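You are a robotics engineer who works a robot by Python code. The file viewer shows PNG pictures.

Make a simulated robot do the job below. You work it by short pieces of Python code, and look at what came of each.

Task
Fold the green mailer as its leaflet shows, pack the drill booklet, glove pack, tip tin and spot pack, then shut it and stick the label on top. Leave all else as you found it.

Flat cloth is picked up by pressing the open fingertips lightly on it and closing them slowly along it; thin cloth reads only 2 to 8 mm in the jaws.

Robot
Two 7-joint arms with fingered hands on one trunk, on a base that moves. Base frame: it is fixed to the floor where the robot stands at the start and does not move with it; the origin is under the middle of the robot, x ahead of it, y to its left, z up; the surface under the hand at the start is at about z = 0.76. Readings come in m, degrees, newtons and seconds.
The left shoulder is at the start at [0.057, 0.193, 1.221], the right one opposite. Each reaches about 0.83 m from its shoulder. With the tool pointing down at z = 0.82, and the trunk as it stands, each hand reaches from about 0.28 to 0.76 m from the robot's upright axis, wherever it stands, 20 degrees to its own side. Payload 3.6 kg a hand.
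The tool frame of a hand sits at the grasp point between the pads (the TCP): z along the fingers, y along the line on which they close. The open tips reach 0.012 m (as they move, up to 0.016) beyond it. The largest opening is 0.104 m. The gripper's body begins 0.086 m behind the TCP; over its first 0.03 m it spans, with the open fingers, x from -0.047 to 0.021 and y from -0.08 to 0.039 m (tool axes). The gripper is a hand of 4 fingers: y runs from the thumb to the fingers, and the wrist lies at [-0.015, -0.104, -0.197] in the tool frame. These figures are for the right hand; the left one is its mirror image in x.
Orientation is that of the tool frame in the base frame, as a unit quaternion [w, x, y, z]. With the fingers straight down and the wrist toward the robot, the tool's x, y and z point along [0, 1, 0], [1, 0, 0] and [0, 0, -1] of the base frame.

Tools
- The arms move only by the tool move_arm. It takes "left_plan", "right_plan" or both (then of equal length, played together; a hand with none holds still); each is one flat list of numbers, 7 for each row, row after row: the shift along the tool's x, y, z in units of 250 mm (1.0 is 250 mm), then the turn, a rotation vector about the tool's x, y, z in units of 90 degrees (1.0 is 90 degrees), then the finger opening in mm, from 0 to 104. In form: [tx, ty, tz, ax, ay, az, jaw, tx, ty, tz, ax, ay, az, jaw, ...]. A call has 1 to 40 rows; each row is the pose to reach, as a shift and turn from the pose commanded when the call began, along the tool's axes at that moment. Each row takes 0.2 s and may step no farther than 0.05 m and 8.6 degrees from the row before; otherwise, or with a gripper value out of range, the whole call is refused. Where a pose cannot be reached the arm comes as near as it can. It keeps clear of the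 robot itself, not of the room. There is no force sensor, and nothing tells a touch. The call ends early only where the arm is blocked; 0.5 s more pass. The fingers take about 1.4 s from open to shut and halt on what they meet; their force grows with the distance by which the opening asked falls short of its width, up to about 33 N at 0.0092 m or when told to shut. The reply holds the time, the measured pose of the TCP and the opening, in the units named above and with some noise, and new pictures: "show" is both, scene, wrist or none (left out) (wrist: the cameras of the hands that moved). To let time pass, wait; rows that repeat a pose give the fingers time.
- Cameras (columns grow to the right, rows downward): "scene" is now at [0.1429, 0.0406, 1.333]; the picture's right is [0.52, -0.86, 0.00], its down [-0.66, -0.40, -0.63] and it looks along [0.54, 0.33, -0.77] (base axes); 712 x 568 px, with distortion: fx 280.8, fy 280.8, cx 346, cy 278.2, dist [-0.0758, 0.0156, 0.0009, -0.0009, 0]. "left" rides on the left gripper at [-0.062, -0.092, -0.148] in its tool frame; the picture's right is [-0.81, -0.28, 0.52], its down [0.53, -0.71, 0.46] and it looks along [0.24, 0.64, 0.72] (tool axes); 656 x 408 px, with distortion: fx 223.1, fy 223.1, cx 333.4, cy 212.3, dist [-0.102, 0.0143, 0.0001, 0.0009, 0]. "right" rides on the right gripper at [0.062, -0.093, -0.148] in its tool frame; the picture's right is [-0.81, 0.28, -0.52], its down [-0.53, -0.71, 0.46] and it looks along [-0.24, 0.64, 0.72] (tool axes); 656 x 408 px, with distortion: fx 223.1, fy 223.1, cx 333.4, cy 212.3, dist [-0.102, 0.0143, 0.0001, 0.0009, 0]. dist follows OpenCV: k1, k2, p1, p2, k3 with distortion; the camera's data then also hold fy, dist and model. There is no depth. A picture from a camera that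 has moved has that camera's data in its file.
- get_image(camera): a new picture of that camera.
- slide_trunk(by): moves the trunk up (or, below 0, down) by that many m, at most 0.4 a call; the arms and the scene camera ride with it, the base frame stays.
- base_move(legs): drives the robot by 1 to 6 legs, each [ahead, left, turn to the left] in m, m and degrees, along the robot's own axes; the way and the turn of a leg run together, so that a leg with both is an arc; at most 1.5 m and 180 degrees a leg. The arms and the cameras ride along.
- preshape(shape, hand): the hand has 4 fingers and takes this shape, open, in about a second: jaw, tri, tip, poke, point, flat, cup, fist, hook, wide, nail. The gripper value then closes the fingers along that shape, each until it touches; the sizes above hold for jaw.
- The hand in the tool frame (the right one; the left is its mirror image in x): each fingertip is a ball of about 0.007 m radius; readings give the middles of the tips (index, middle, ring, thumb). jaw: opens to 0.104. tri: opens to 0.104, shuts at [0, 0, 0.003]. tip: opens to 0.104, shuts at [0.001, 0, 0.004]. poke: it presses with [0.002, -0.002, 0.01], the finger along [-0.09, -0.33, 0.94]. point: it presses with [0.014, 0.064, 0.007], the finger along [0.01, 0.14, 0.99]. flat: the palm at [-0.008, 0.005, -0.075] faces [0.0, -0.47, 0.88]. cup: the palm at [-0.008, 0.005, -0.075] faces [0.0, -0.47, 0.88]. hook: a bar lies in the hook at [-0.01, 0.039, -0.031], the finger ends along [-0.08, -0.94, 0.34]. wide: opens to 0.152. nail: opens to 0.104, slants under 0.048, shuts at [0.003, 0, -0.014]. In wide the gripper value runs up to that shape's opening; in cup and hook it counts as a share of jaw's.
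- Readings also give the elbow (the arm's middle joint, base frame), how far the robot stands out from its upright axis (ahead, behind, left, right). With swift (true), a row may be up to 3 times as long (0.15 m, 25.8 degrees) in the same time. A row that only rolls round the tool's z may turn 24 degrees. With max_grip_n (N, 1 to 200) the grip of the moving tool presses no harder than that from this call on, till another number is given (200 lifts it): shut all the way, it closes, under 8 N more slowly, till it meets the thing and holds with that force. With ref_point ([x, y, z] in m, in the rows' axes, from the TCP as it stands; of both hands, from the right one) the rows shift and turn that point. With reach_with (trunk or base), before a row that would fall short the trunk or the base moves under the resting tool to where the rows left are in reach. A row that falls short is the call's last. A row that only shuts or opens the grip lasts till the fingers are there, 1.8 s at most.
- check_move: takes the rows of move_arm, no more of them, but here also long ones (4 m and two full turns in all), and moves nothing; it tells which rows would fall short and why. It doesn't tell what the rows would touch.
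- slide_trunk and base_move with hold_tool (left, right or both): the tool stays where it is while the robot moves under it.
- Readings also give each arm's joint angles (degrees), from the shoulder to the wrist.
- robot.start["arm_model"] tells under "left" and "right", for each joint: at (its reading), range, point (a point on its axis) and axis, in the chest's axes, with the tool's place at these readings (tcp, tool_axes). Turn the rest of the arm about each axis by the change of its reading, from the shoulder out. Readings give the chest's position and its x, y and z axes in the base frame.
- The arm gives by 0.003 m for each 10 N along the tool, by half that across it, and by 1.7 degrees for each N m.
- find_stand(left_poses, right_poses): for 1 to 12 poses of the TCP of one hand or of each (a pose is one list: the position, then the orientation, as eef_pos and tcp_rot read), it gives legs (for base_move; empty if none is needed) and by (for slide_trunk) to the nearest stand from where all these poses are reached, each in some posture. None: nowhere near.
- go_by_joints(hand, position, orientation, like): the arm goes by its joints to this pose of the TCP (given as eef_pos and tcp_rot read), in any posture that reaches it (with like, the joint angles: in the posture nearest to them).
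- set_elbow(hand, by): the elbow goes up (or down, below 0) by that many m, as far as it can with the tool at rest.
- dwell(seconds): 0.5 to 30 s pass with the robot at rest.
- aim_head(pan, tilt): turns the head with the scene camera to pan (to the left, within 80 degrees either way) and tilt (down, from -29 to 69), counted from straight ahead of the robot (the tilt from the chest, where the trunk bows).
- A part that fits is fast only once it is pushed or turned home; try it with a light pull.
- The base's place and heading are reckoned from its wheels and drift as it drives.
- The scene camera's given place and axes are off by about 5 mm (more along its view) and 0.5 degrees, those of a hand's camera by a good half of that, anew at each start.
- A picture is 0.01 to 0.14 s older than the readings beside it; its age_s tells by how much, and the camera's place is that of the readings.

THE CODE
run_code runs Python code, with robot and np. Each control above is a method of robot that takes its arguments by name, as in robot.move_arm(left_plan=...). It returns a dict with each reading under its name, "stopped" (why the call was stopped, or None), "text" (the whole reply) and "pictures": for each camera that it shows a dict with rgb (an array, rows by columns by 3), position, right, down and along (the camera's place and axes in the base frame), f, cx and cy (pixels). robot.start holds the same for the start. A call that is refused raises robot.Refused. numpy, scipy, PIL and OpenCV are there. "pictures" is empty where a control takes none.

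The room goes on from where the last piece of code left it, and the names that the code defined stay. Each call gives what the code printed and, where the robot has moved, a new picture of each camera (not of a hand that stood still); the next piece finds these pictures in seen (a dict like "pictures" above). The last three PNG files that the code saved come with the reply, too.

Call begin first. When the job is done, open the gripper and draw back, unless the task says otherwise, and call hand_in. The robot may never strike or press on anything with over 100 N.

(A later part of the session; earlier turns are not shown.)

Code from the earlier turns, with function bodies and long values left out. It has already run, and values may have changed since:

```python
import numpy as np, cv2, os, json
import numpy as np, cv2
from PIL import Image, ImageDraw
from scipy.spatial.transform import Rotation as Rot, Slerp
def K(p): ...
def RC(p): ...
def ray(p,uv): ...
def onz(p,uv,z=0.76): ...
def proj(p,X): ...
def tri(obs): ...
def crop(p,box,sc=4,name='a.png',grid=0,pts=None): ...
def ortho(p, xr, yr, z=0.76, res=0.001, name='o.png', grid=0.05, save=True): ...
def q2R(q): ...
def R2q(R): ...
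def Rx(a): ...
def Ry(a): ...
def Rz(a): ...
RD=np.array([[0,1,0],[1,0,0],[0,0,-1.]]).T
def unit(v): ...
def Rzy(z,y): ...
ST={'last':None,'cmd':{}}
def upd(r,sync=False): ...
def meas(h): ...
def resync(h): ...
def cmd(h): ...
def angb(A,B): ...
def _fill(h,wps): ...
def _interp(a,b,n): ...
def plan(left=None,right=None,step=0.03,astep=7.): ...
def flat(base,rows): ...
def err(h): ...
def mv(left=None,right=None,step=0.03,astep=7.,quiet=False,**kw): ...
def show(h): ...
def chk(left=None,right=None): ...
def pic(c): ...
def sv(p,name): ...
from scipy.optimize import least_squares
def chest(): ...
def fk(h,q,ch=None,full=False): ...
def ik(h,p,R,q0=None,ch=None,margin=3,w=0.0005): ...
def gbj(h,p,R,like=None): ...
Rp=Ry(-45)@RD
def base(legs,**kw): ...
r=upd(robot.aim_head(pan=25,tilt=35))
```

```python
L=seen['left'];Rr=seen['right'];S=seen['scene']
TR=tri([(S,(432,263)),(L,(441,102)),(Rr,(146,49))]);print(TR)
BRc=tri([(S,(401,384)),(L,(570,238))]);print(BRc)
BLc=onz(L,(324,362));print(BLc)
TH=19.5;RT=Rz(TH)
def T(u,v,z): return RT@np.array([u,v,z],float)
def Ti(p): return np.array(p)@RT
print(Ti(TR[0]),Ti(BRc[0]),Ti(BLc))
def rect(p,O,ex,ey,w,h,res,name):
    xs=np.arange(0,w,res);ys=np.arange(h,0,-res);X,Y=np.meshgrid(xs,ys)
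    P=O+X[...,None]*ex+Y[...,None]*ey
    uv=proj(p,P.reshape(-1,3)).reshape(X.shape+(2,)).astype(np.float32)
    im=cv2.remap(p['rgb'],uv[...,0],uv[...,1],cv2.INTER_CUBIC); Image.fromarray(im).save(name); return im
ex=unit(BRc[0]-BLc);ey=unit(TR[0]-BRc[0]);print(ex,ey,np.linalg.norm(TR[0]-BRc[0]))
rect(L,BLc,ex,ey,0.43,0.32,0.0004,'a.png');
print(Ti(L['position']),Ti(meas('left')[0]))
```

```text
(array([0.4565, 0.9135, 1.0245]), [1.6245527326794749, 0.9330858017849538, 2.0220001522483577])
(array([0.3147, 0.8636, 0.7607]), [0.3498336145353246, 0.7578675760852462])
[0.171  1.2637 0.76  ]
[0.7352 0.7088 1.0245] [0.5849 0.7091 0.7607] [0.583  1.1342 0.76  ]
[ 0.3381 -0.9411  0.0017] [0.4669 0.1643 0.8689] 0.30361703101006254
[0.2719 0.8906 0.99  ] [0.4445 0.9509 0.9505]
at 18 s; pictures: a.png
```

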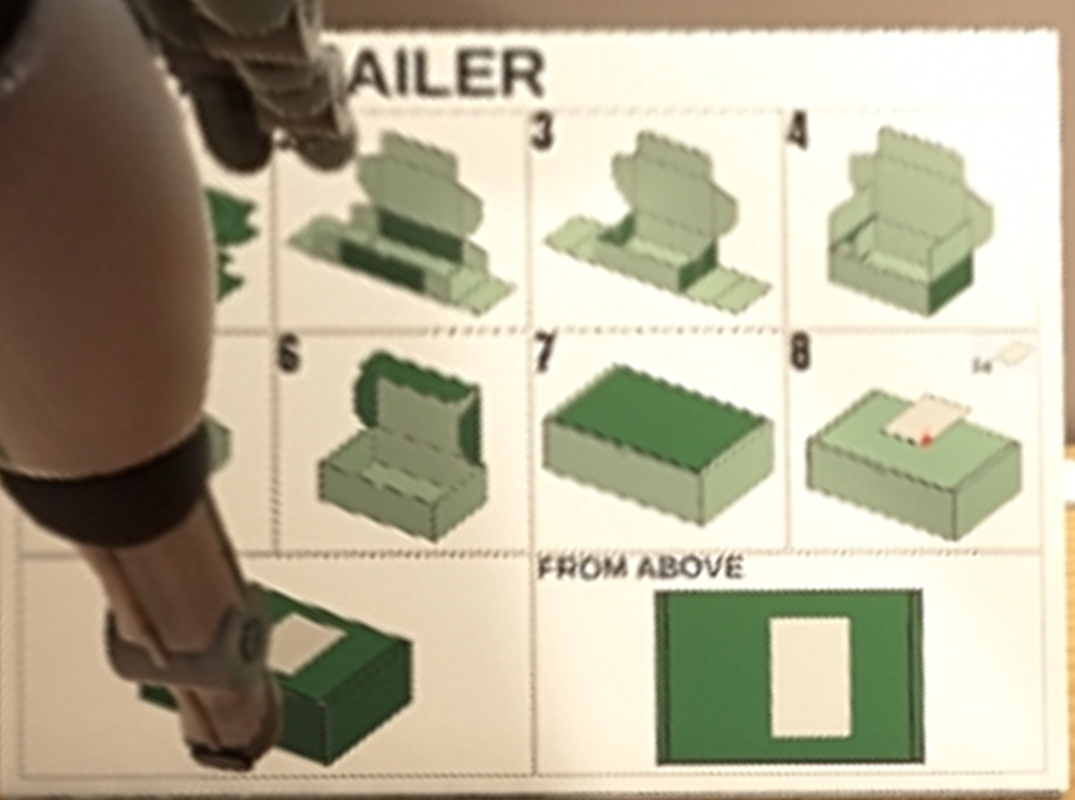

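```python
Rl=RT@Rz(20)@Ry(-55)@RD
p=T(0.56,1.06,1.03)
print(chk(left=[(p,Rl)]))
r=mv(left=[(p,Rl)])
L2=pic('left')
rect(L2,BLc,ex,ey,0.43,0.32,0.0004,'a.png');
```

```text
every row is in reach
left fingertips at the last pose, as now bent (base frame): [[0.206, 1.204, 1.076], [0.196, 1.218, 1.076], [0.183, 1.229, 1.079], [0.149, 1.165, 0.981]]
left p [0.1738 1.1879 1.028 ] err mm [-0.2  1.8 -2. ] 0.4deg open 0.104 J [24.2, 20.8, 22.0, 113.1, 6.3, -29.4, 13.5] t 19.4
at 19 s; pictures: scene, left, a.png
```

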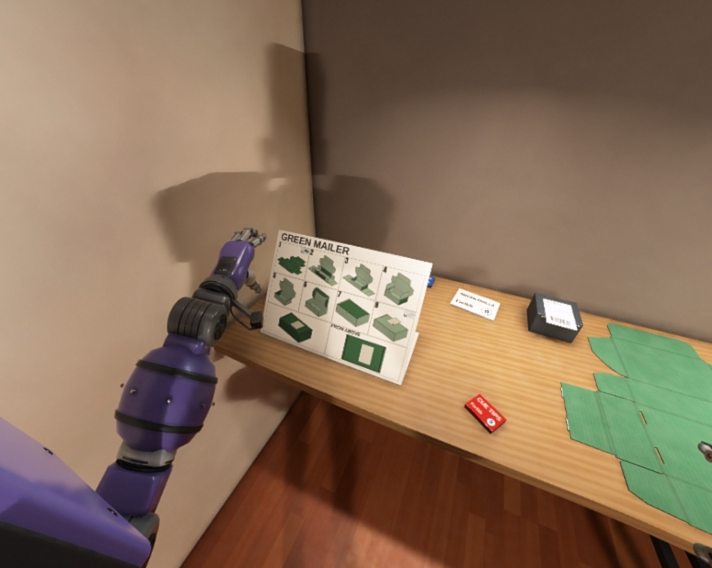

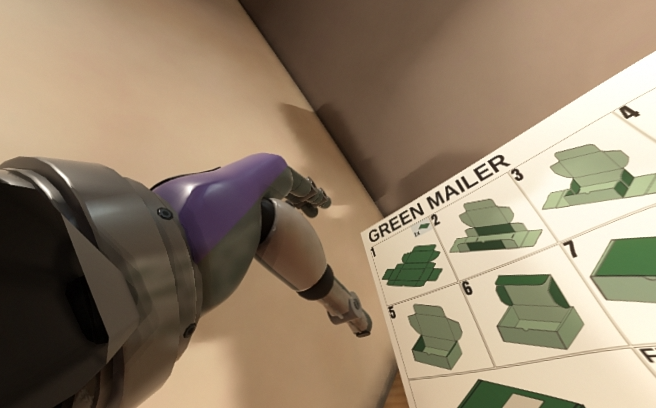

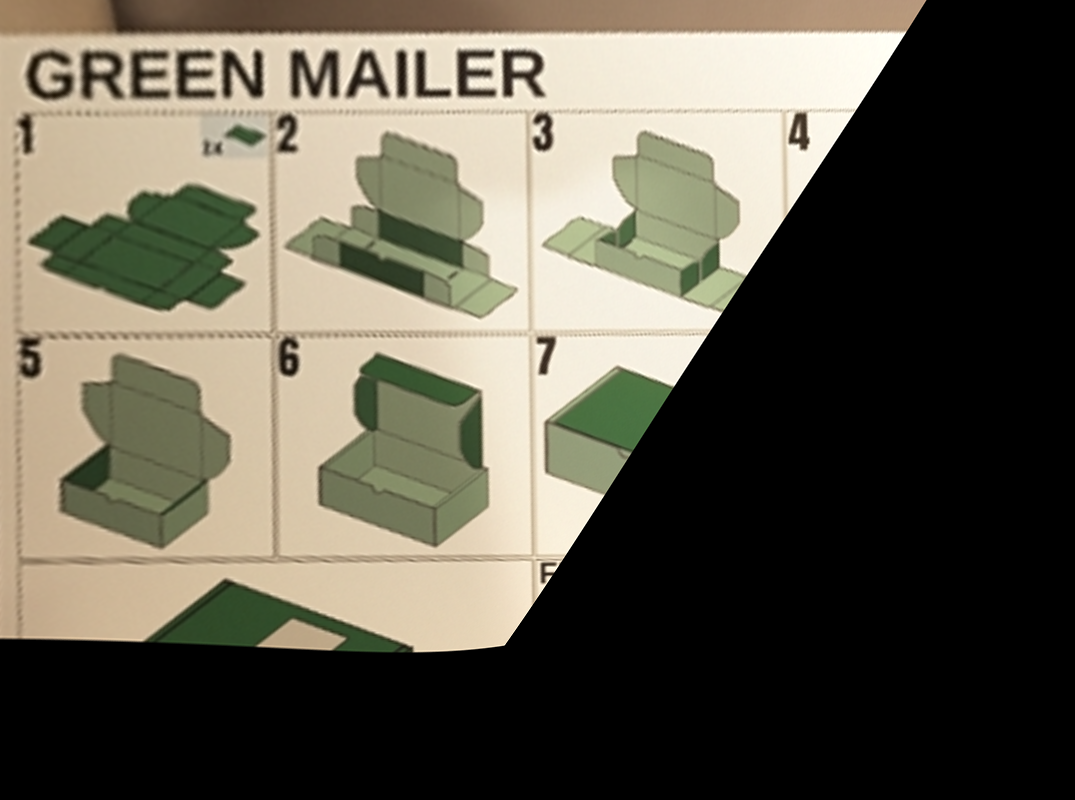

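```python
import time
r=mv(left=[(T(0.44,0.95,0.97),RT@Rp)])
r=base([[0,-0.45,0],[0.15,0,0]])
r=upd(robot.aim_head(pan=25,tilt=40))
S=r['pictures']['scene']
def orthoT(p,ur,vr,z=0.76,res=0.001,name='o.png',grid=0.05,save=True):
    q=dict(p)
    for k in ('position','right','down','along'): q[k]=Ti(p[k])
    return ortho(q,ur,vr,z,res,name,grid,save)
orthoT(S,(0.45,1.1),(0.2,1.25),res=0.0008)
```

```text
left p [0.0978 1.0427 0.9706] err mm [0.2 0.3 0.6] 0.1deg open 0.104 J [-8.7, 29.5, 22.2, 133.2, 23.6, -24.1, 13.4] t 21.0
None [0.0816, 0.2202, 19.7] [0.494, 0.26, 0.432, 0.435]
at 28 s; pictures: scene, right, left, o.png
```

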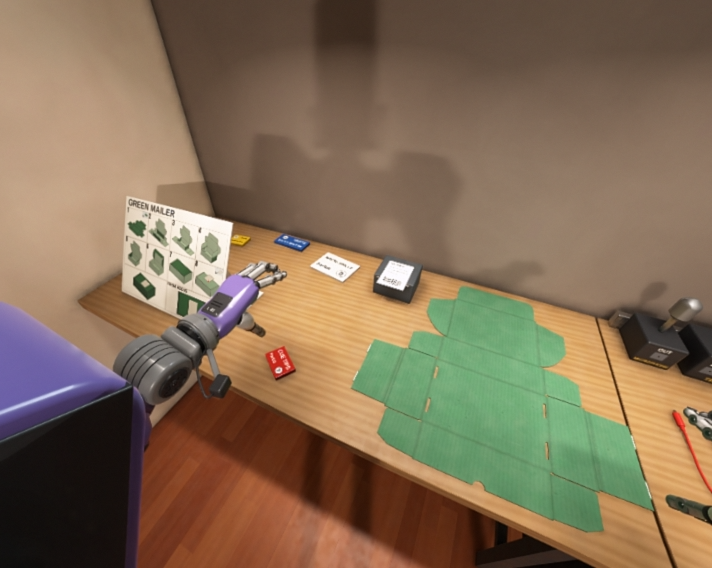

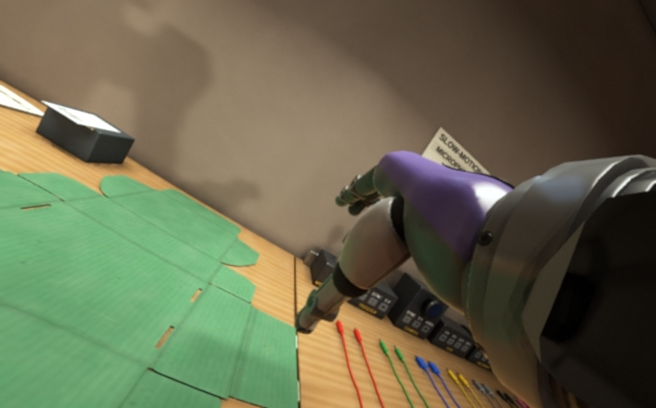

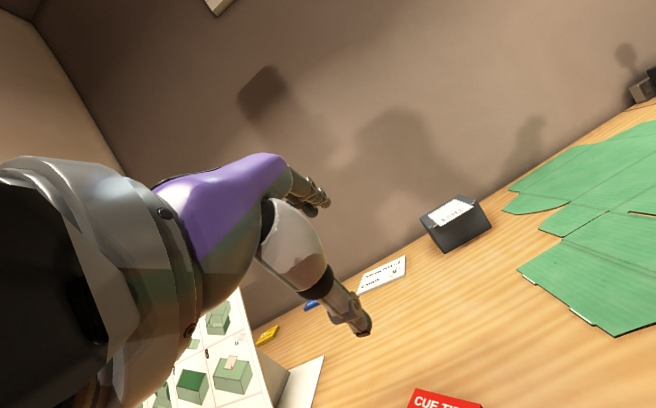

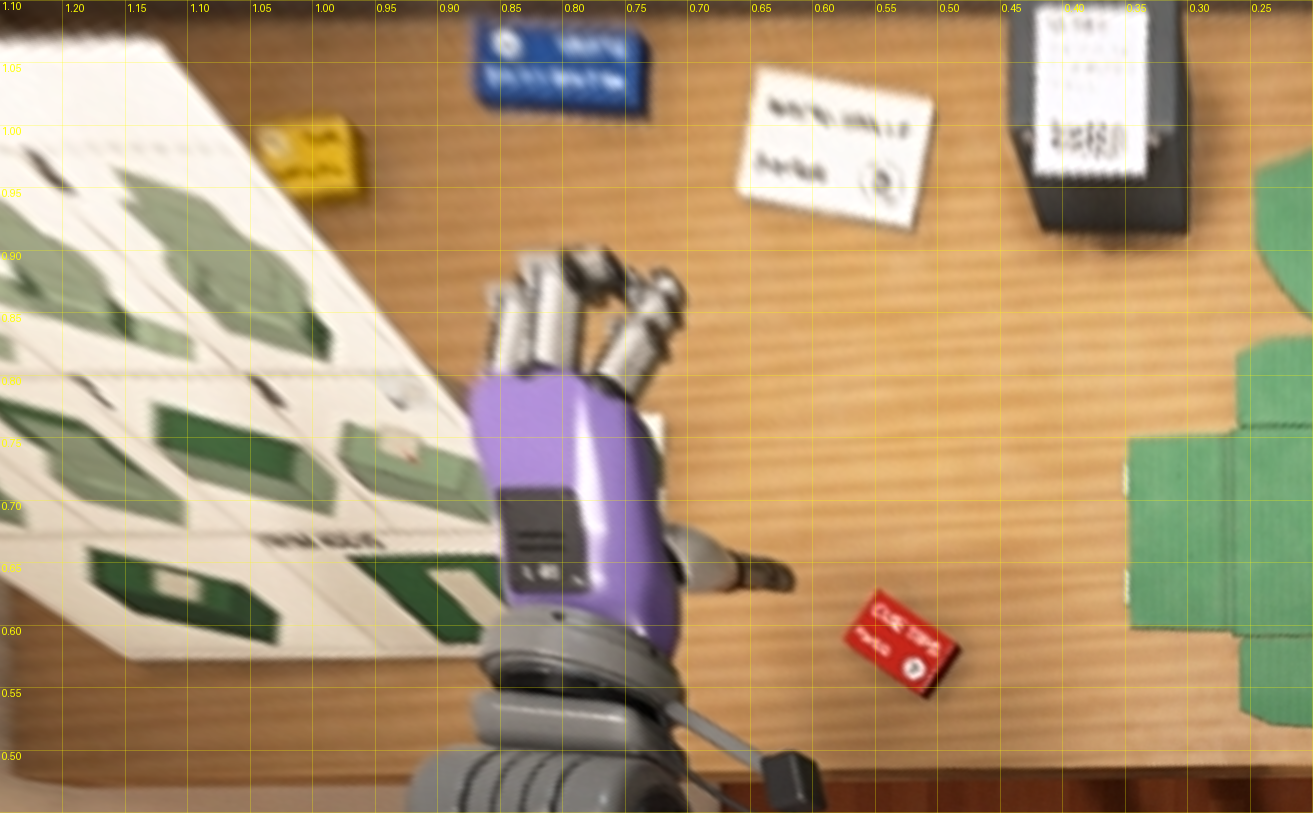

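```python
r=base([[0,-0.11,0]])
r=upd(robot.aim_head(pan=0,tilt=45))
S=r['pictures']['scene']; S0=S
print(Ti(S['position']))
orthoT(S,(0.45,1.12),(-0.28,0.42),res=0.0006)
```

```text
None [0.1204, 0.1192, 19.8] [0.494, 0.26, 0.432, 0.435]
[0.3104 0.0727 1.3418]
at 31 s; pictures: scene, right, left, o.png
```

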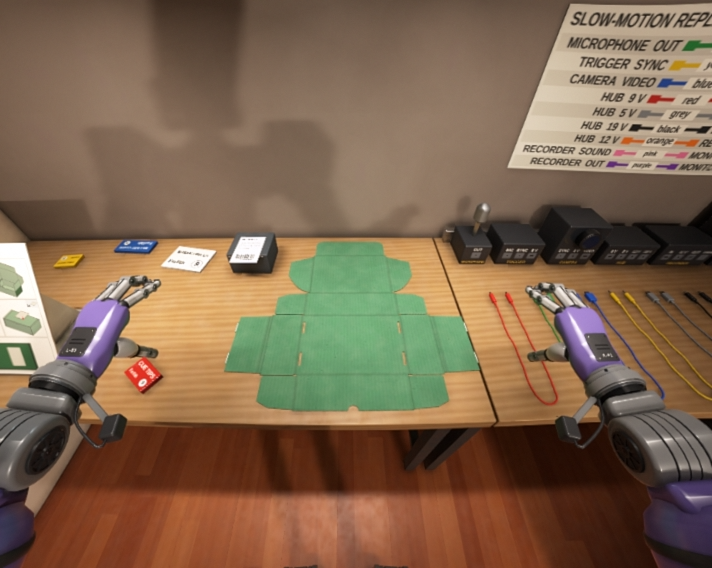

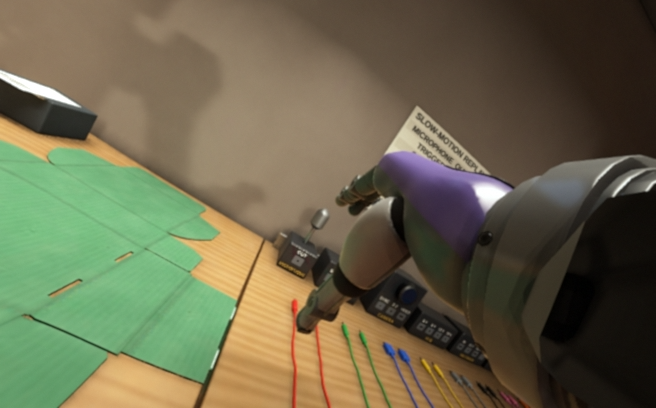

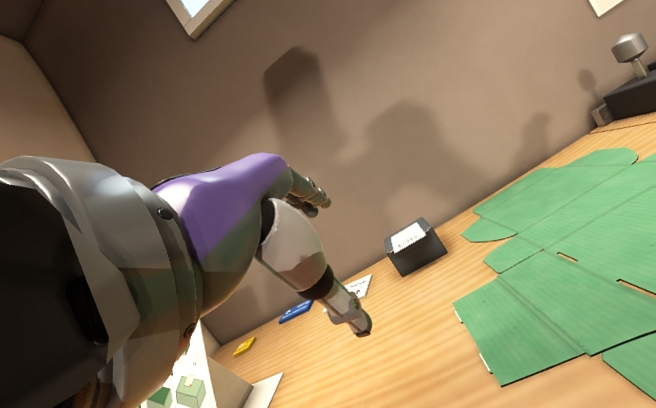

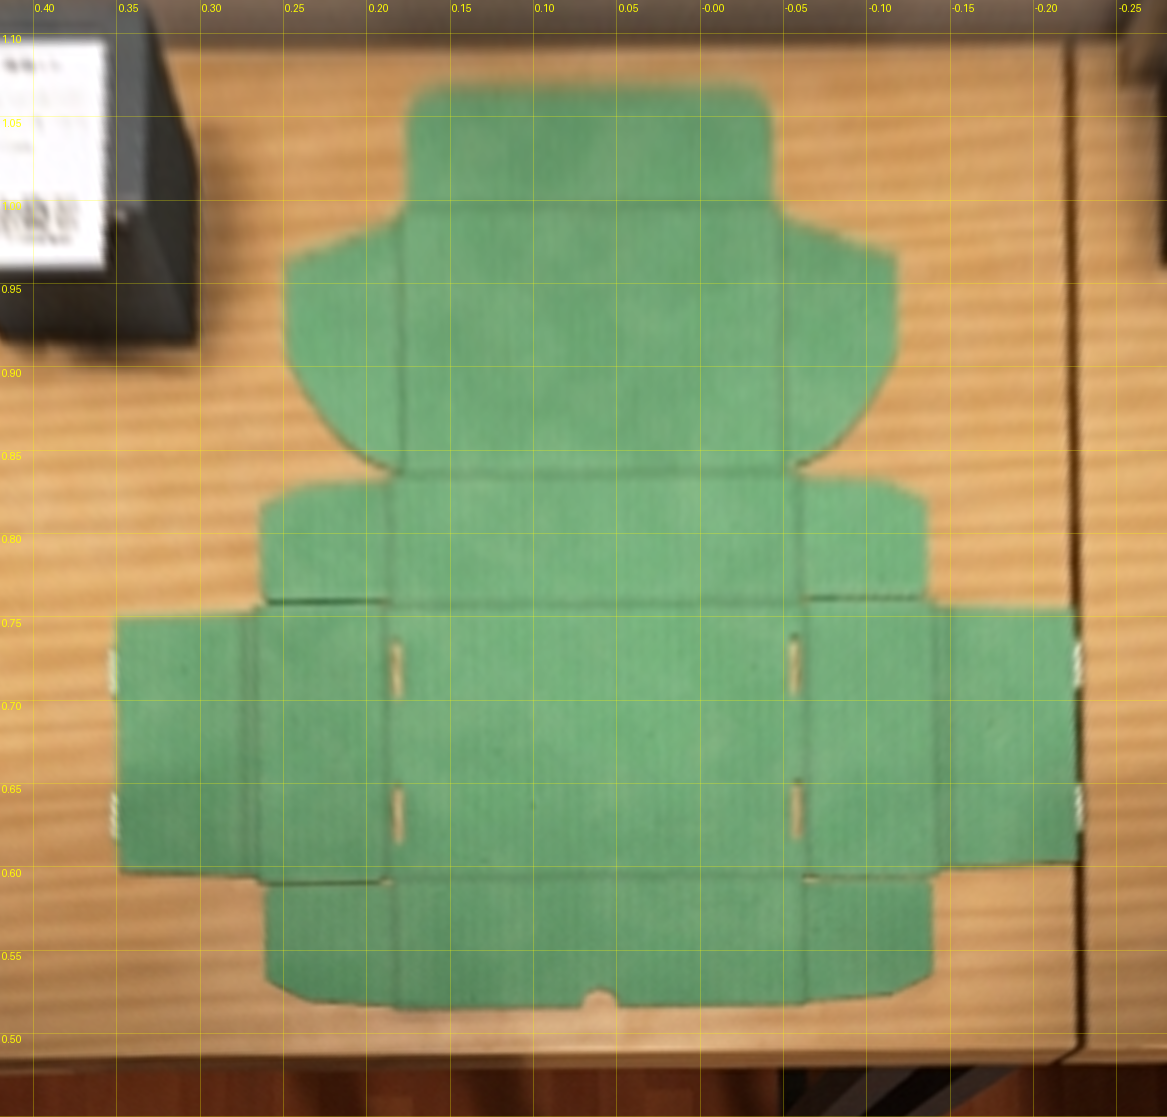

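```python
TH=20.1;RT=Rz(TH)
def Ht(yaw=0,pitch=0,roll=0):
    # pitch 0 = fingers straight down, 90 = horizontal forward; yaw about vertical; roll about tool z
    return RT@Rz(yaw)@Ry(-pitch)@RD@Rz(roll)
def showT(h):
    p,R=meas(h); r=ST['last']
    print(h,'T',Ti(p),'tips',[list(np.round(Ti(p+R@np.array(t)),4)) for t in r[h+'_fingertips']])
p=T(0.60,0.33,0.835);R=Ht(0,65)
print(chk(left=[(p,R)]))
r=mv(left=[(T(0.60,0.35,0.93),R,0),(p,R,0)])
L=pic('left');print(Ti(L['position']))
crop(L,(330,150,656,408),3.5,'a.png',grid=20)
```

```text
every row is in reach
left fingertips at the last pose, as now bent (base frame): [[0.479, 0.519, 0.887], [0.474, 0.535, 0.888], [0.465, 0.55, 0.89], [0.429, 0.507, 0.782]]
left p [0.4512 0.5142 0.8354] err mm [ 1.2 -1.9  0.4] 0.1deg open 0.0446 J [-1.3, 12.0, 3.2, 97.5, 10.2, 28.5, 2.5] t 32.8
[0.4271 0.2652 0.8147]
at 33 s; pictures: scene, left, a.png
```

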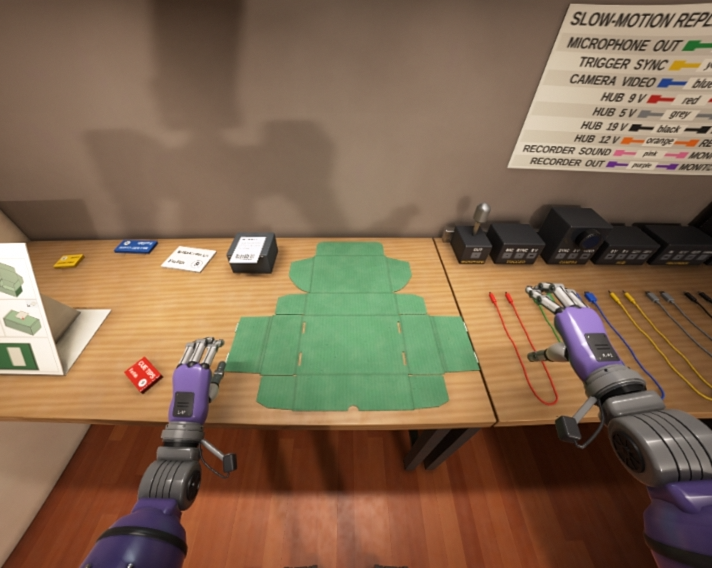

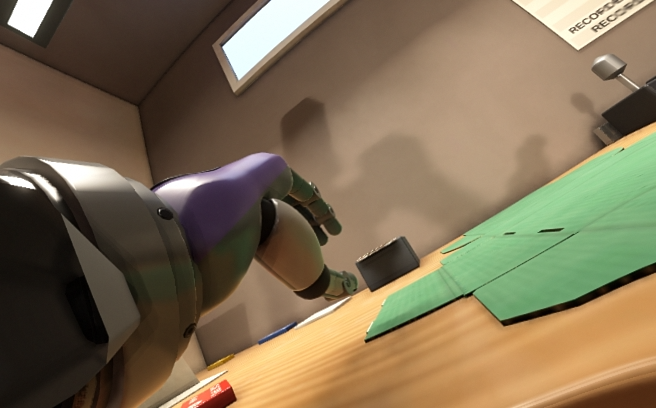

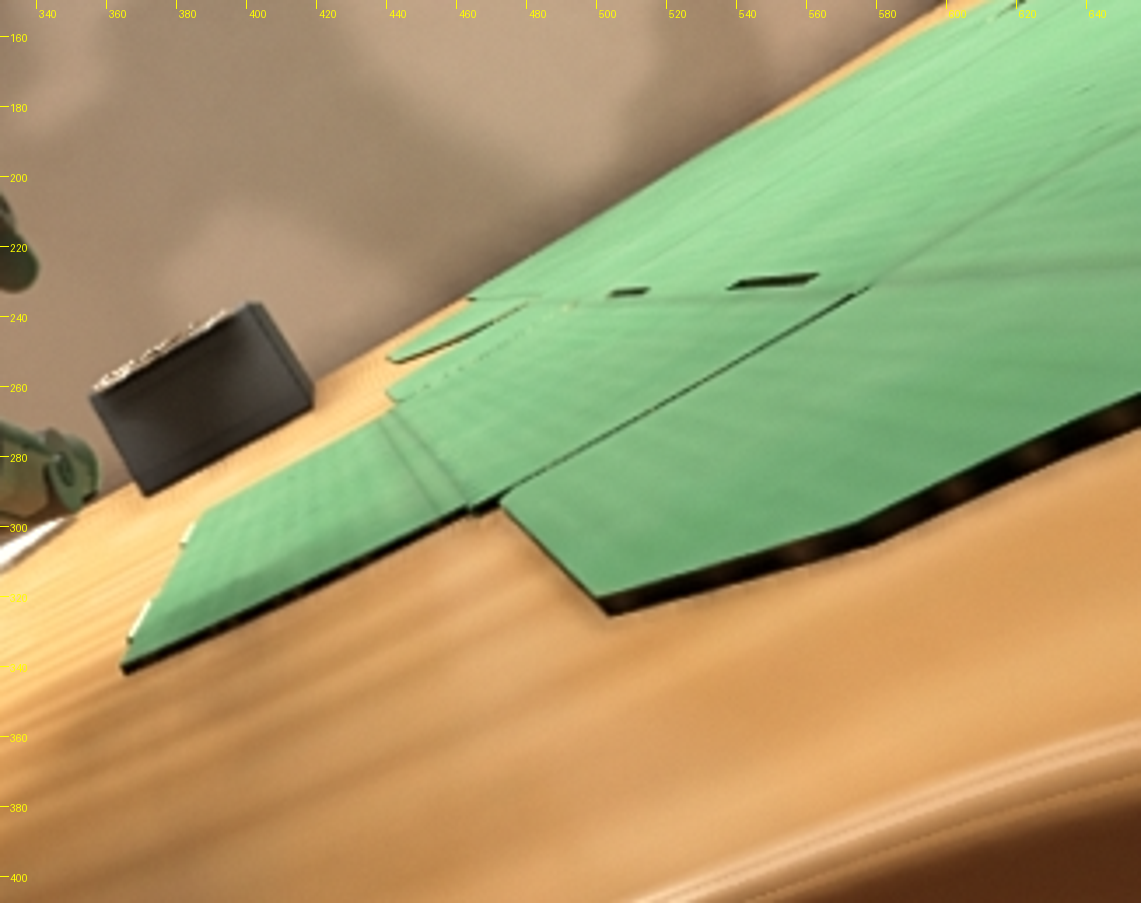

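```python
def grip(h,j,**kw):
    return mv(**{h:[(None,None,j)]},quiet=True,**kw)
def shape(h,s):
    r=upd(robot.preshape(shape=s,hand=h)); p,R,j=cmd(h); ST['cmd'][h]=(p,R,r[h+'_opening']*1000)
    if r['stopped']: print(r['stopped'])
    return r
r=mv(left=[(T(0.60,0.33,0.93),None),(T(0.58,0.12,1.02),Ht(-60,80,-90))])
ims=[]
for sh,js in (('jaw',[104,40,0]),('nail',[104,48,30,10,0]),('tip',[40,0]),('poke',[None]),('point',[None]),('flat',[None])):
    shape('left',sh)
    for j in js:
        if j is not None: grip('left',j)
        print(sh,j,ST['last']['left_opening'],ST['last']['left_fingertips'])
        P=pic('scene'); c=proj(P,meas('left')[0])
        I=crop(P,(c[0]-90,c[1]-60,c[0]+60,c[1]+70),2.2,'t.png');ImageDraw.Draw(I).text((4,4),'%s %s'%(sh,j)); ims.append(np.array(I.resize((330,286))))
def sheet(ims,n,name):
    ims=list(ims)
    while len(ims)%n: ims.append(np.zeros_like(ims[0]))
    Image.fromarray(np.vstack([np.hstack(ims[i:i+n]) for i in range(0,len(ims),n)])).save(name)
sheet(ims,4,'a.png'); os.remove('t.png')
```

```text
left p [0.5059 0.3098 1.0201] err mm [ 2.5 -2.2  0.1] 0.2deg open 0.0004 J [3.7, 3.2, -7.9, 140.3, 21.2, -40.8, 65.9] t 37.9
jaw 104 0.0978 [[-0.0062, 0.0601, 0.003], [0.0108, 0.0588, 0.0035], [0.028, 0.0588, 0.0002], [0.0, -0.0597, 0.0009]]
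jaw 40 0.0402 [[-0.0055, 0.0268, 0.0039], [0.0114, 0.0264, 0.0044], [0.0279, 0.0288, 0.0012], [0.0008, -0.0275, 0.0039]]
jaw 0 0.0 [[-0.006, 0.0041, 0.0038], [0.0111, 0.0022, 0.0028], [0.0276, 0.0044, 0.0001], [-0.0004, -0.0041, 0.0018]]
nail 104 0.0947 [[-0.0009, 0.0536, 0.004], [0.0096, -0.0036, -0.0463], [0.024, -0.0073, -0.0547], [-0.0004, -0.0594, 0.0024]]
nail 48 0.0463 [[-0.0013, 0.0314, -0.0138], [0.0096, -0.0036, -0.0463], [0.024, -0.0073, -0.0547], [-0.0008, -0.0309, -0.0143]]
nail 30 0.0304 [[-0.0022, 0.0233, -0.0142], [0.0097, -0.0034, -0.0474], [0.024, -0.0073, -0.0547], [-0.0021, -0.0229, -0.0146]]
nail 10 0.0111 [[-0.0031, 0.0119, -0.0142], [0.009, -0.0039, -0.0474], [0.024, -0.0073, -0.0547], [-0.0029, -0.0132, -0.0149]]
nail 0 0.0 [[-0.0049, 0.0045, -0.0131], [0.0087, -0.0052, -0.049], [0.0256, -0.0064, -0.0563], [-0.0038, -0.0066, -0.0142]]
tip 40 0.0397 [[0.0008, 0.0265, 0.0041], [0.0092, -0.0034, -0.0467], [0.0255, -0.007, -0.0548], [0.0002, -0.0279, 0.0032]]
tip 0 0.0 [[-0.0028, 0.0038, 0.0042], [0.0094, -0.004, -0.0482], [0.0256, -0.0075, -0.0564], [0.001, -0.0062, 0.0033]]
poke None 0.0 [[-0.0027, 0.0022, 0.0027], [0.0085, -0.0038, -0.0418], [0.025, -0.0078, -0.0499], [-0.0103, 0.0007, -0.039]]
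point None 0.0 [[-0.0145, 0.0634, -0.0013], [0.0095, -0.0075, -0.0524], [0.0248, -0.0106, -0.0576], [-0.0182, 0.0335, -0.028]]
flat None 0.096 [[-0.0123, 0.0924, -0.0202], [0.011, 0.0984, -0.0109], [0.031, 0.089, -0.0164], [-0.0417, 0.0574, -0.0476]]
at 60 s; pictures: scene, left, a.png
```

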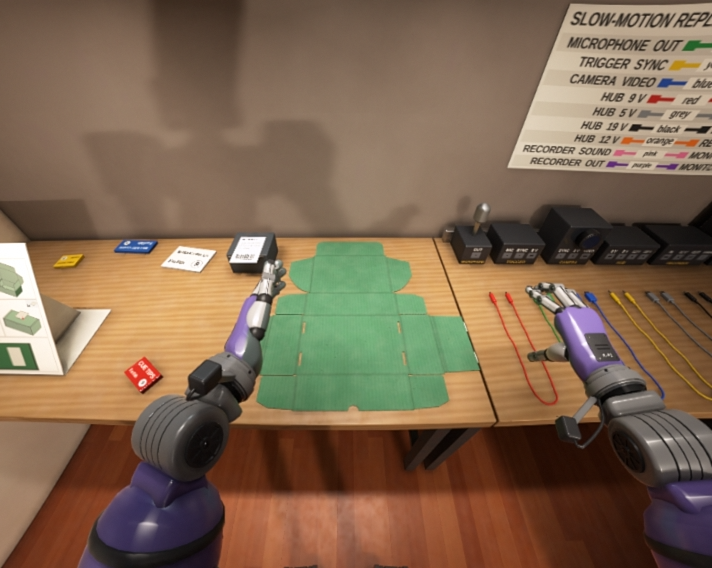

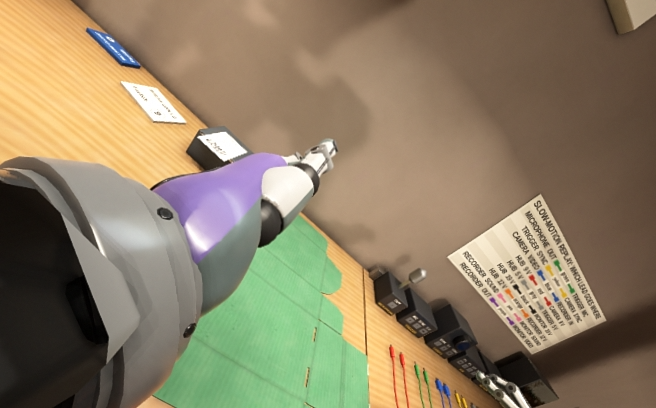

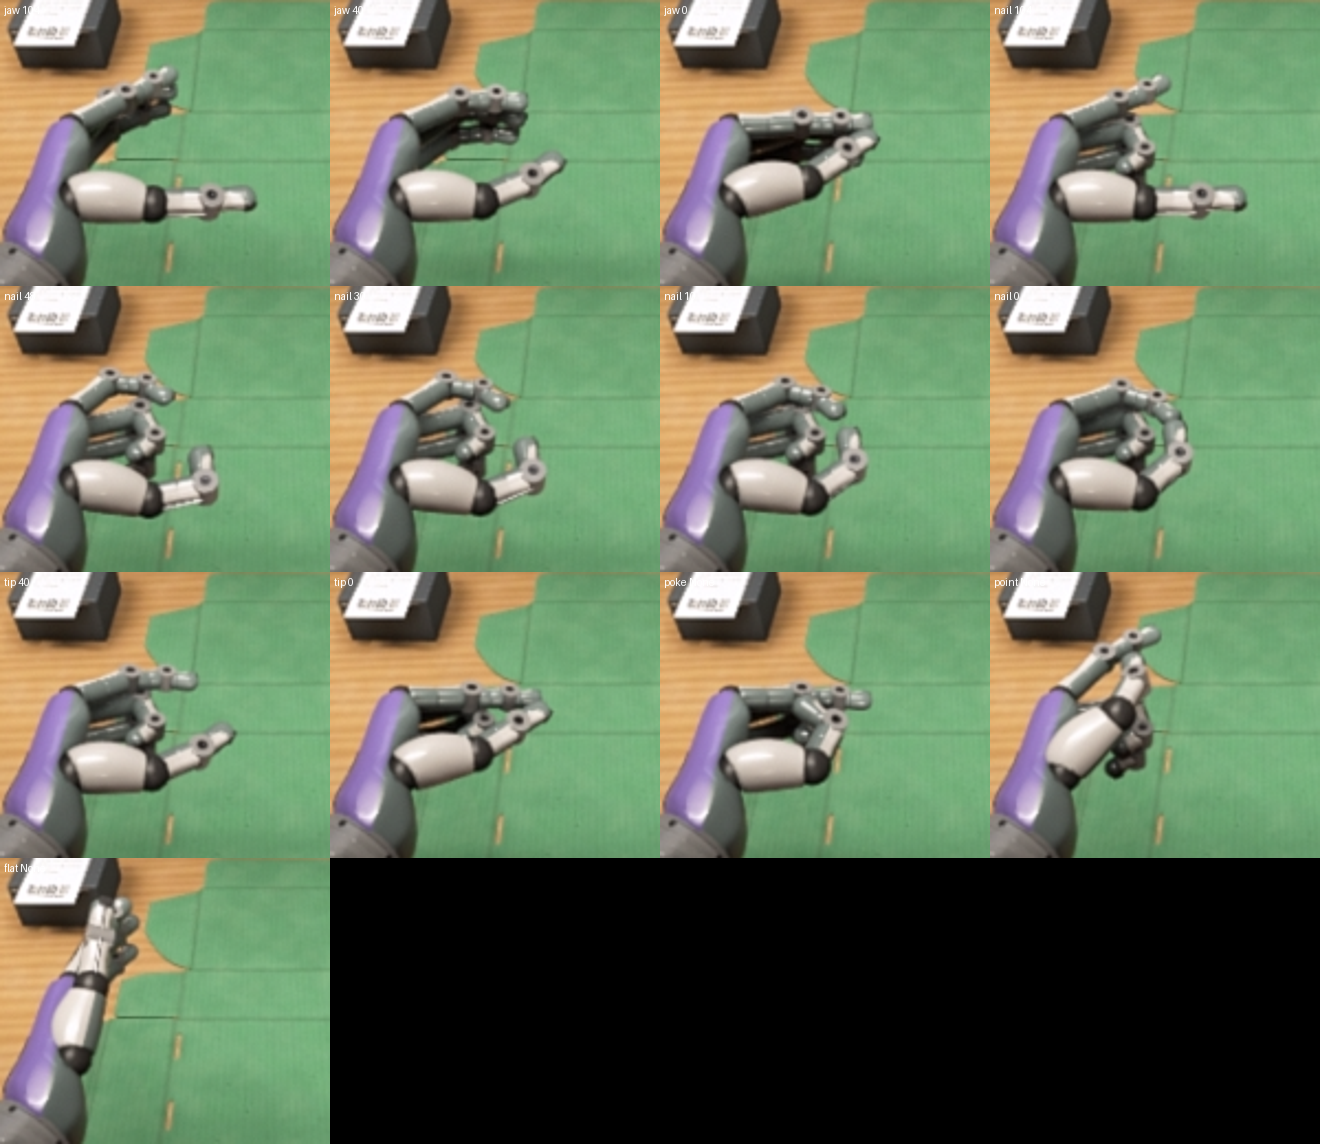

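```python
def tips(h):
    p,R=meas(h); return Ti(p+np.array(ST['last'][h+'_fingertips'])@R.T)
def at(pt,R,off):
    # TCP position that puts tool-frame point off at table-frame point pt
    return T(*pt)-R@np.array(off,float)
shape('left','poke')
R=Ht(0,20)
offL=np.array([-0.0027,0.0022,0.0027])
r=mv(left=[(T(0.60,0.25,0.95),R),(at((0.66,0.42,0.82),R,offL),R),(at((0.66,0.42,0.783),R,offL),R)])
for z in np.arange(0.779,0.757,-0.002):
    r=mv(left=[(at((0.66,0.42,z),R,offL),R)],quiet=True)
    t=tips('left')[0]
    print('%.3f'%z,t,np.round(err('left')[0]*1000,1),r['left_fingertips'][0])
    if t[2]-z>0.004: break
r=mv(left=[(at((0.66,0.42,0.81),R,offL),R)])
```

```text
left p [0.4717 0.6208 0.7859] err mm [-0.  -1.9  1.1] 0.1deg open 0.0001 J [16.7, 46.1, -11.2, 98.1, 17.8, -27.6, 30.7] t 66.2
0.779 [0.6582 0.4175 0.7802] [ 0.5 -2.2  2.1] [-0.0029, 0.0005, 0.0031]
0.777 [0.6578 0.4188 0.7776] [-0.3 -1.1  1.5] [-0.0029, 0.0005, 0.0031]
0.775 [0.6602 0.4198 0.7741] [1.6 0.6 0. ] [-0.0029, 0.0005, 0.0031]
0.773 [0.6611 0.4187 0.7738] [ 2.8 -0.1  1.7] [-0.0029, 0.0005, 0.0031]
0.771 [0.6588 0.4189 0.7709] [ 0.6 -0.7  0.9] [-0.0029, 0.0005, 0.0031]
0.769 [0.6584 0.4184 0.7686] [ 0.4 -1.3  0.6] [-0.0029, 0.0005, 0.0031]
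0.767 [0.6571 0.4187 0.7667] [-0.9 -1.5  0.7] [-0.0029, 0.0005, 0.0031]
0.765 [0.6589 0.4189 0.7657] [ 0.7 -0.7  1.6] [-0.0029, 0.0005, 0.0031]
0.763 [0.6578 0.4188 0.7649] [ 0.8 -1.1  3.3] [-0.0026, -0.0007, 0.0032]
0.761 [0.6574 0.4198 0.7654] [ 0.6 -1.2  5.4] [-0.0015, -0.0007, 0.0027]
left p [0.4726 0.6211 0.812 ] err mm [ 0.9 -1.6  0.2] 0.1deg open 0.0001 J [16.1, 49.4, -10.2, 102.6, 19.0, -31.0, 33.0] t 72.2
at 72 s; pictures: scene, left
```

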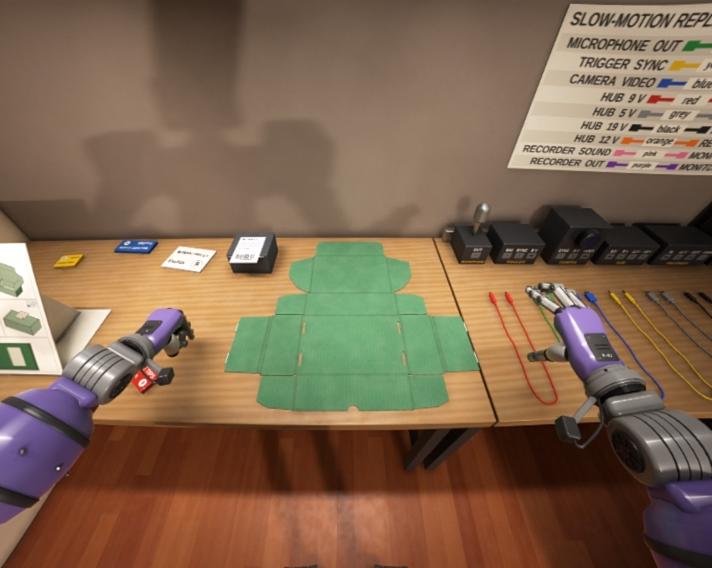

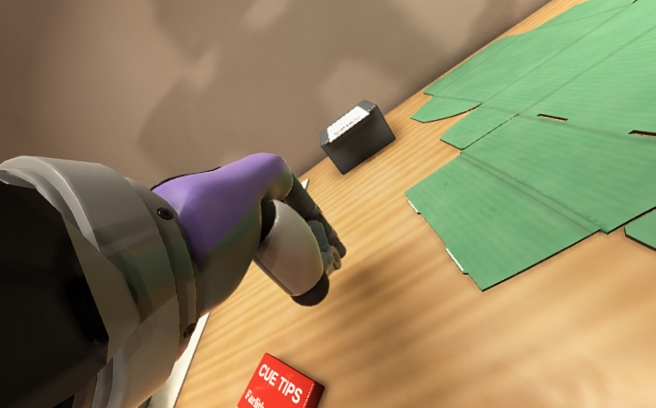

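```python
shape('right','poke')
CAL=[]
def snap(c):
    P=pic(c); P['cam']=c; return P
poses=[((0.62,0.30,0.95),(-10,20,0)),((0.62,0.28,0.88),(-40,25,0)),((0.72,0.30,0.92),(-70,15,0)),((0.60,0.25,0.90),(0,5,0)),((0.62,0.36,0.97),(0,45,0))]
for (u,v,z),(yw,pt,rl) in poses:
    r=mv(left=[(T(u,v,z),Ht(yw,pt,rl))],right=[(T(u,0.12-v,z),Ht(-yw,pt,-rl))])
    if r.get('bad'): break
    robot.dwell(seconds=0.5)
    CAL+= [snap('left'),snap('right')]
CAL.append(snap('scene'))
for pn,tl in ((15,55),(-15,38),(0,55)):
    upd(robot.aim_head(pan=pn,tilt=tl)); robot.dwell(seconds=0.5); CAL.append(snap('scene'))
sheet([cv2.resize(P['rgb'],(328,204)) for P in CAL],4,'a.png')
```

```text
left p [0.4811 0.4938 0.9504] err mm [ 2.  -1.   0.4] 0.4deg open 0.0001 J [22.0, 53.4, -10.6, 134.0, 23.6, -58.9, 36.4] t 75.7
right p [0.6442 0.042  0.9495] err mm [ 0.1 -2.  -0.5] 0.1deg open 0.0 J [17.2, 45.4, 0.4, 132.3, 30.4, -60.0, 22.3] t 75.7
left p [0.4883 0.4736 0.8798] err mm [ 2.3 -2.4 -0.2] 0.3deg open 0.0001 J [37.9, 70.0, -43.1, 113.0, 70.2, -12.6, -10.5] t 78.2
right p [0.6355 0.0616 0.8799] err mm [-1.7 -1.2 -0.1] 0.4deg open 0.0 J [21.4, 62.8, -19.5, 111.0, 85.9, -23.5, -33.0] t 78.2
left p [0.5736 0.5287 0.9222] err mm [ 0.6 -0.5  2.2] 0.3deg open 0.0001 J [73.0, 48.2, -46.8, 69.8, 109.6, -65.9, -68.4] t 80.8
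right p [0.7392 0.0772 0.9195] err mm [ 1.2 -1.2 -0.5] 0.1deg open 0.0 J [68.1, 43.2, -31.9, 65.9, 100.3, -75.3, -70.0] t 80.8
left p [0.4794 0.4393 0.9006] err mm [ 1.9 -1.7  0.6] 0.5deg open 0.0001 J [54.1, 55.8, -52.6, 131.2, 20.0, -78.2, 64.8] t 83.9
right p [0.6073 0.0819 0.902 ] err mm [-0.8 -2.2  2. ] 0.7deg open 0.0 J [37.6, 50.7, -31.4, 131.3, 20.7, -78.4, 50.5] t 83.9
left p [0.4598 0.5488 0.9703] err mm [ 1.3 -2.3  0.3] 0.2deg open 0.0001 J [25.6, 82.4, -43.1, 133.2, -42.3, -53.5, 111.7] t 86.1
right p [ 0.6644 -0.0125  0.9698] err mm [-0.3 -0.2 -0.2] 0.6deg open 0.0 J [-7.4, 56.8, 5.0, 130.8, -27.5, -30.7, 79.9] t 86.1
at 92 s; pictures: scene, right, left, a.png
```

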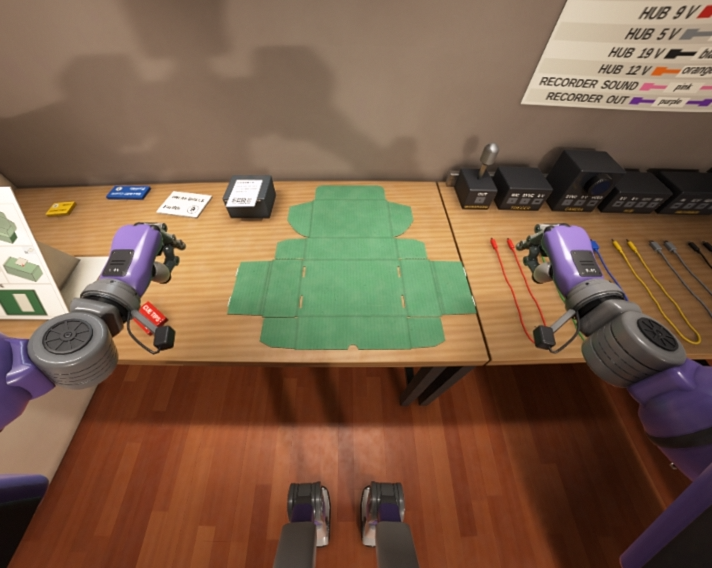

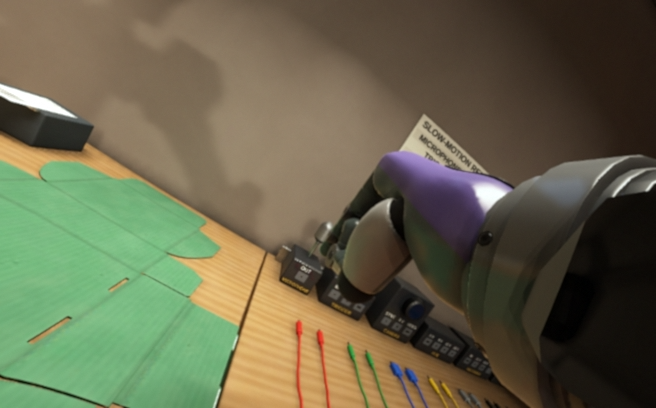

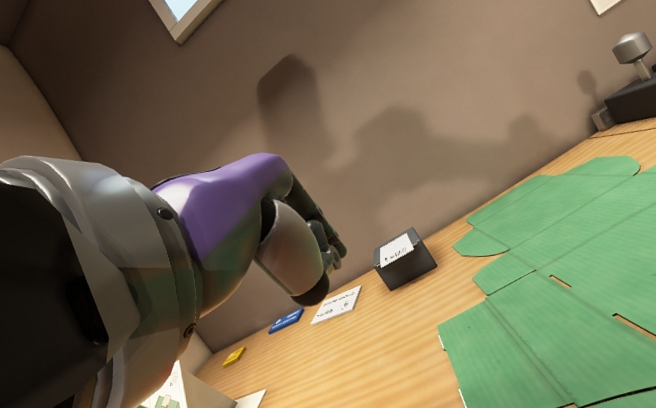

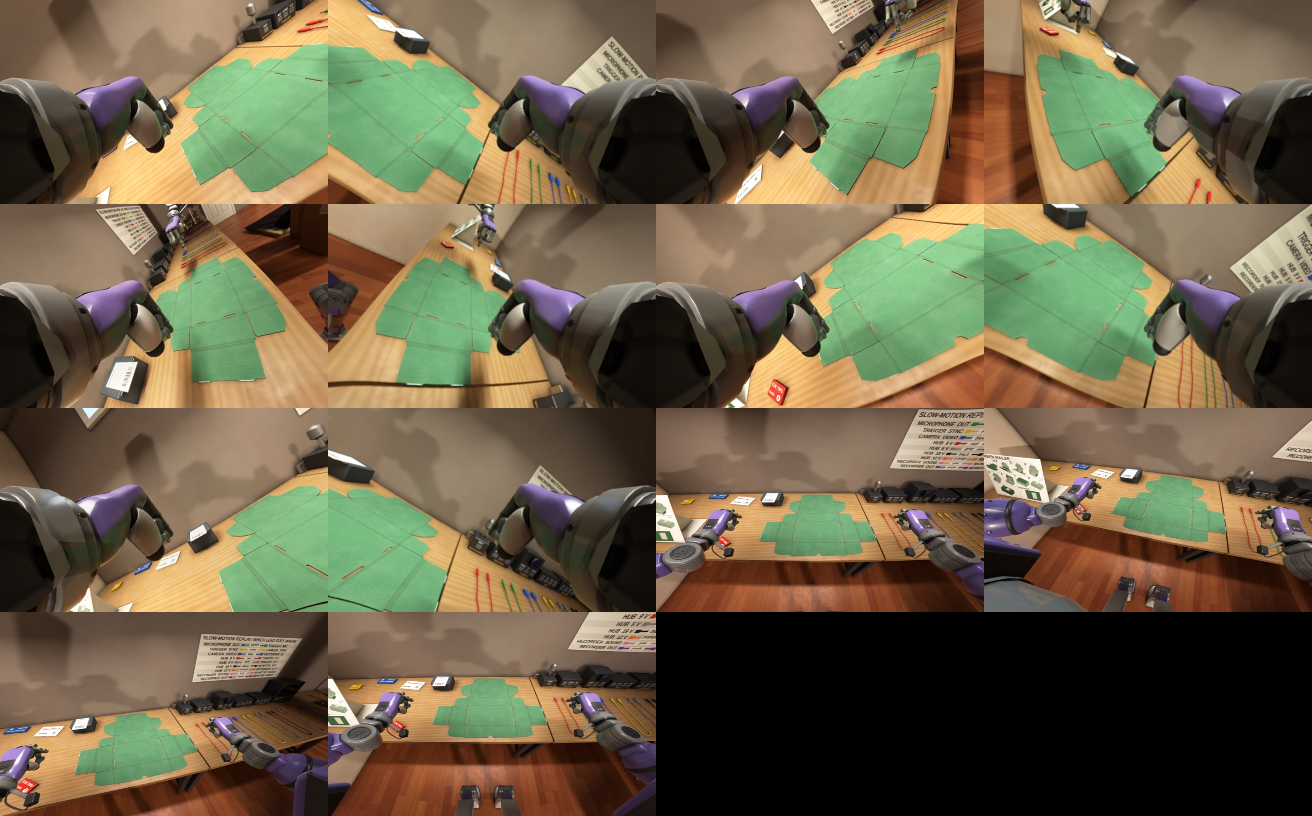

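```python
def gmask(im):
    f=im.astype(np.float32); return (f[...,1]-f[...,0])/(f.sum(2)+30)
def gpts(P,n=350):
    g=gmask(P['rgb']); m=((g>0.01)&(P['rgb'][...,1]>70)).astype(np.uint8)
    m=cv2.morphologyEx(m,cv2.MORPH_OPEN,np.ones((2,2),np.uint8),anchor=(0,0)) if False else m
    nn,lab,st,_=cv2.connectedComponentsWithStats(m); k=1+np.argmax(st[1:,4]); m=(lab==k).astype(np.uint8)
    m=cv2.morphologyEx(m,cv2.MORPH_CLOSE,np.ones((3,3),np.uint8))
    up=cv2.resize(cv2.GaussianBlur(m.astype(np.float32),(0,0),0.7),None,fx=4,fy=4,interpolation=cv2.INTER_LINEAR)>0.5
    c=max(cv2.findContours(up.astype(np.uint8),cv2.RETR_EXTERNAL,cv2.CHAIN_APPROX_NONE)[0],key=len)[:,0,:].astype(float)
    c=(c+0.5)/4-0.5
    H,W=m.shape; c=c[(c[:,0]>3)&(c[:,0]<W-4)&(c[:,1]>3)&(c[:,1]<H-4)]
    return c[np.linspace(0,len(c)-1,n).astype(int)]
def corr(P,d):
    Q=dict(P); R=RC(P); R2=R@Rot.from_rotvec(d[3:]).as_matrix()
    Q['position']=np.array(P['position'])+R@d[:3]; Q['right'],Q['down'],Q['along']=R2.T; return Q
half0=np.array([(-0.150,0.0),(-0.153,0.008),(-0.1595,0.011),(-0.1595,0.122),(-0.156,0.174),(-0.143,0.199),(-0.084,0.200),(-0.079,0.207),(-0.077,0.288),(0.077,0.288),(0.079,0.207),(0.084,0.200),(0.143,0.199),(0.156,0.174),(0.159,0.122),(0.166,0.122),(0.178,0.146),(0.205,0.17),(0.235,0.185),(0.29,0.185),(0.315,0.116),(0.325,0.11),(0.38,0.109),(0.39,0.104),(0.395,0.092),(0.395,0)])
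def poly(half): return np.vstack([half,(half*[1,-1])[::-1]])
def segd(X,Pg):
    A=Pg;B=np.roll(Pg,-1,0);D=B-A;L2=(D**2).sum(1)+1e-12
    t=np.clip(((X[:,None]-A)*D).sum(2)/L2,0,1);C=A+t[...,None]*D;d=np.linalg.norm(X[:,None]-C,axis=2);k=d.argmin(1)
    i=np.arange(len(X));Cn=C[i,k];sg=np.sign(D[k,0]*(X-Cn)[:,1]-D[k,1]*(X-Cn)[:,0])
    return d[i,k]*sg,Cn
PT=[gpts(P) for P in CAL]
NR=[]
for P,c in zip(CAL,PT): NR.append(ray(P,c)@RC(P))
ZT=0.7615
cams=['left','right','scene']
def resid(x,keep=None,ret=False):
    bp=x[:3];half=half0+x[21:21+half0.size].reshape(-1,2);half[[0,-1],1]=0;Pg=poly(half);out=[]
    per=x[21+half0.size:].reshape(-1,6)
    for i,(P,n) in enumerate(zip(CAL,NR)):
        k=cams.index(P['cam']);Q=corr(P,x[3+6*k:9+6*k]+per[i]);d=n@RC(Q).T;o=Q['position']
        t=(ZT-o[2])/d[:,2];X=Ti(o+d*t[:,None])[:,:2]-bp[:2]
        X=X@Rz(np.degrees(bp[2]))[:2,:2]
        e,_=segd(X,Pg);w=1/(t/P['f']/np.sqrt(np.abs(d[:,2])))
        out.append(e*w)
    if ret: return out
    out=np.concatenate(out)
    if keep is not None: out=out[keep]
    pri=np.r_[x[3:21]/np.tile([.004]*3+[.007]*3,3),x[21:21+half0.size]/0.003,(per/np.array([.001]*3+[.003]*3)).ravel()]*2
    return np.r_[out,pri]
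x0=np.zeros(21+half0.size+6*len(CAL));x0[:3]=[0.676,0.055,0]
t0=time.time()
e=np.concatenate(resid(x0,ret=True));print(np.median(np.abs(e)))
import scipy.sparse as sps
keep=np.abs(e)<9
sol=least_squares(resid,x0,args=(keep,),loss='soft_l1',f_scale=0.7,x_scale=0.003,max_nfev=8)
xs=sol.x;print(time.time()-t0)
print(xs[:2],np.degrees(xs[2]));print(xs[3:21].reshape(3,6)*[1000,1000,1000,57.3,57.3,57.3])
print([round(float(np.median(np.abs(o))),2) for o in resid(xs,ret=True)])
print(half0+xs[21:21+half0.size].reshape(-1,2))
```

```text
1.1674802491364
53.358659982681274
[0.6758 0.0547] 0.05833849080604462
[[ 0.4855  2.877  -3.9637  0.2177  0.1431  0.1194]
 [ 1.2036  2.8749 -4.3821 -0.0879 -0.2004  0.0318]
 [-0.3178  1.2501 -2.7985  0.1618  0.0374 -0.0519]]
[0.2, 0.17, 0.26, 0.26, 0.24, 0.29, 0.28, 0.16, 0.27, 0.22, 0.18, 0.18, 0.18, 0.23]
[[-0.1485 -0.    ]
 [-0.1519  0.0082]
 [-0.1596  0.0117]
 [-0.1591  0.12  ]
 [-0.1536  0.1752]
 [-0.1419  0.2002]
 [-0.0841  0.1995]
 [-0.0789  0.2074]
 [-0.0756  0.2885]
 [ 0.0765  0.2884]
 [ 0.0795  0.2074]
 [ 0.0845  0.1999]
 [ 0.1428  0.1998]
 [ 0.1553  0.1741]
 [ 0.1591  0.1214]
 [ 0.1643  0.1229]
 [ 0.1774  0.146 ]
 [ 0.2055  0.1694]
 [ 0.2348  0.1841]
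 [ 0.2899  0.1838]
 [ 0.3147  0.1158]
 [ 0.325   0.1101]
 [ 0.3798  0.1086]
 [ 0.3891  0.1032]
 [ 0.3929  0.0919]
 [ 0.3933  0.    ]]
at 92 s; pictures: none, as the robot has not moved
```

```python
CORR={c:xs[3+6*k:9+6*k].copy() for k,c in enumerate(cams)}
HALF=half0+xs[21:21+half0.size].reshape(-1,2)
def pic(c):
    P=robot.get_image(camera=c)['pictures'][c]; P=corr(P,CORR[c]); P['cam']=c; return P
def sn(c): 
    P=corr(seen[c],CORR[c]); P['cam']=c; return P
per=xs[21+half0.size:].reshape(-1,6)
def orthoB(p,B,ur,vr,z=0.7615,res=0.001,name='o.png',grid=0.05,save=True):
    q=dict(p);M=RT@Rz(B[2]);O=T(B[0],B[1],0)
    q['position']=(p['position']-O)@M
    for k in ('right','down','along'): q[k]=p[k]@M
    return ortho(q,ur,vr,z,res,name,grid,save)
B=[0.6758,0.0547,0.06]
P=corr(CAL[4],CORR['left']+per[4])
orthoB(P,B,(-0.17,0.2),(0.08,0.31),res=0.0003,grid=0.02,name='a.png')
P=corr(CAL[6],CORR['left']+per[6])
orthoB(P,B,(-0.17,0.42),(-0.05,0.31),res=0.0005,grid=0.02,name='b.png')
```

```text
at 92 s; pictures: a.png, b.png
```

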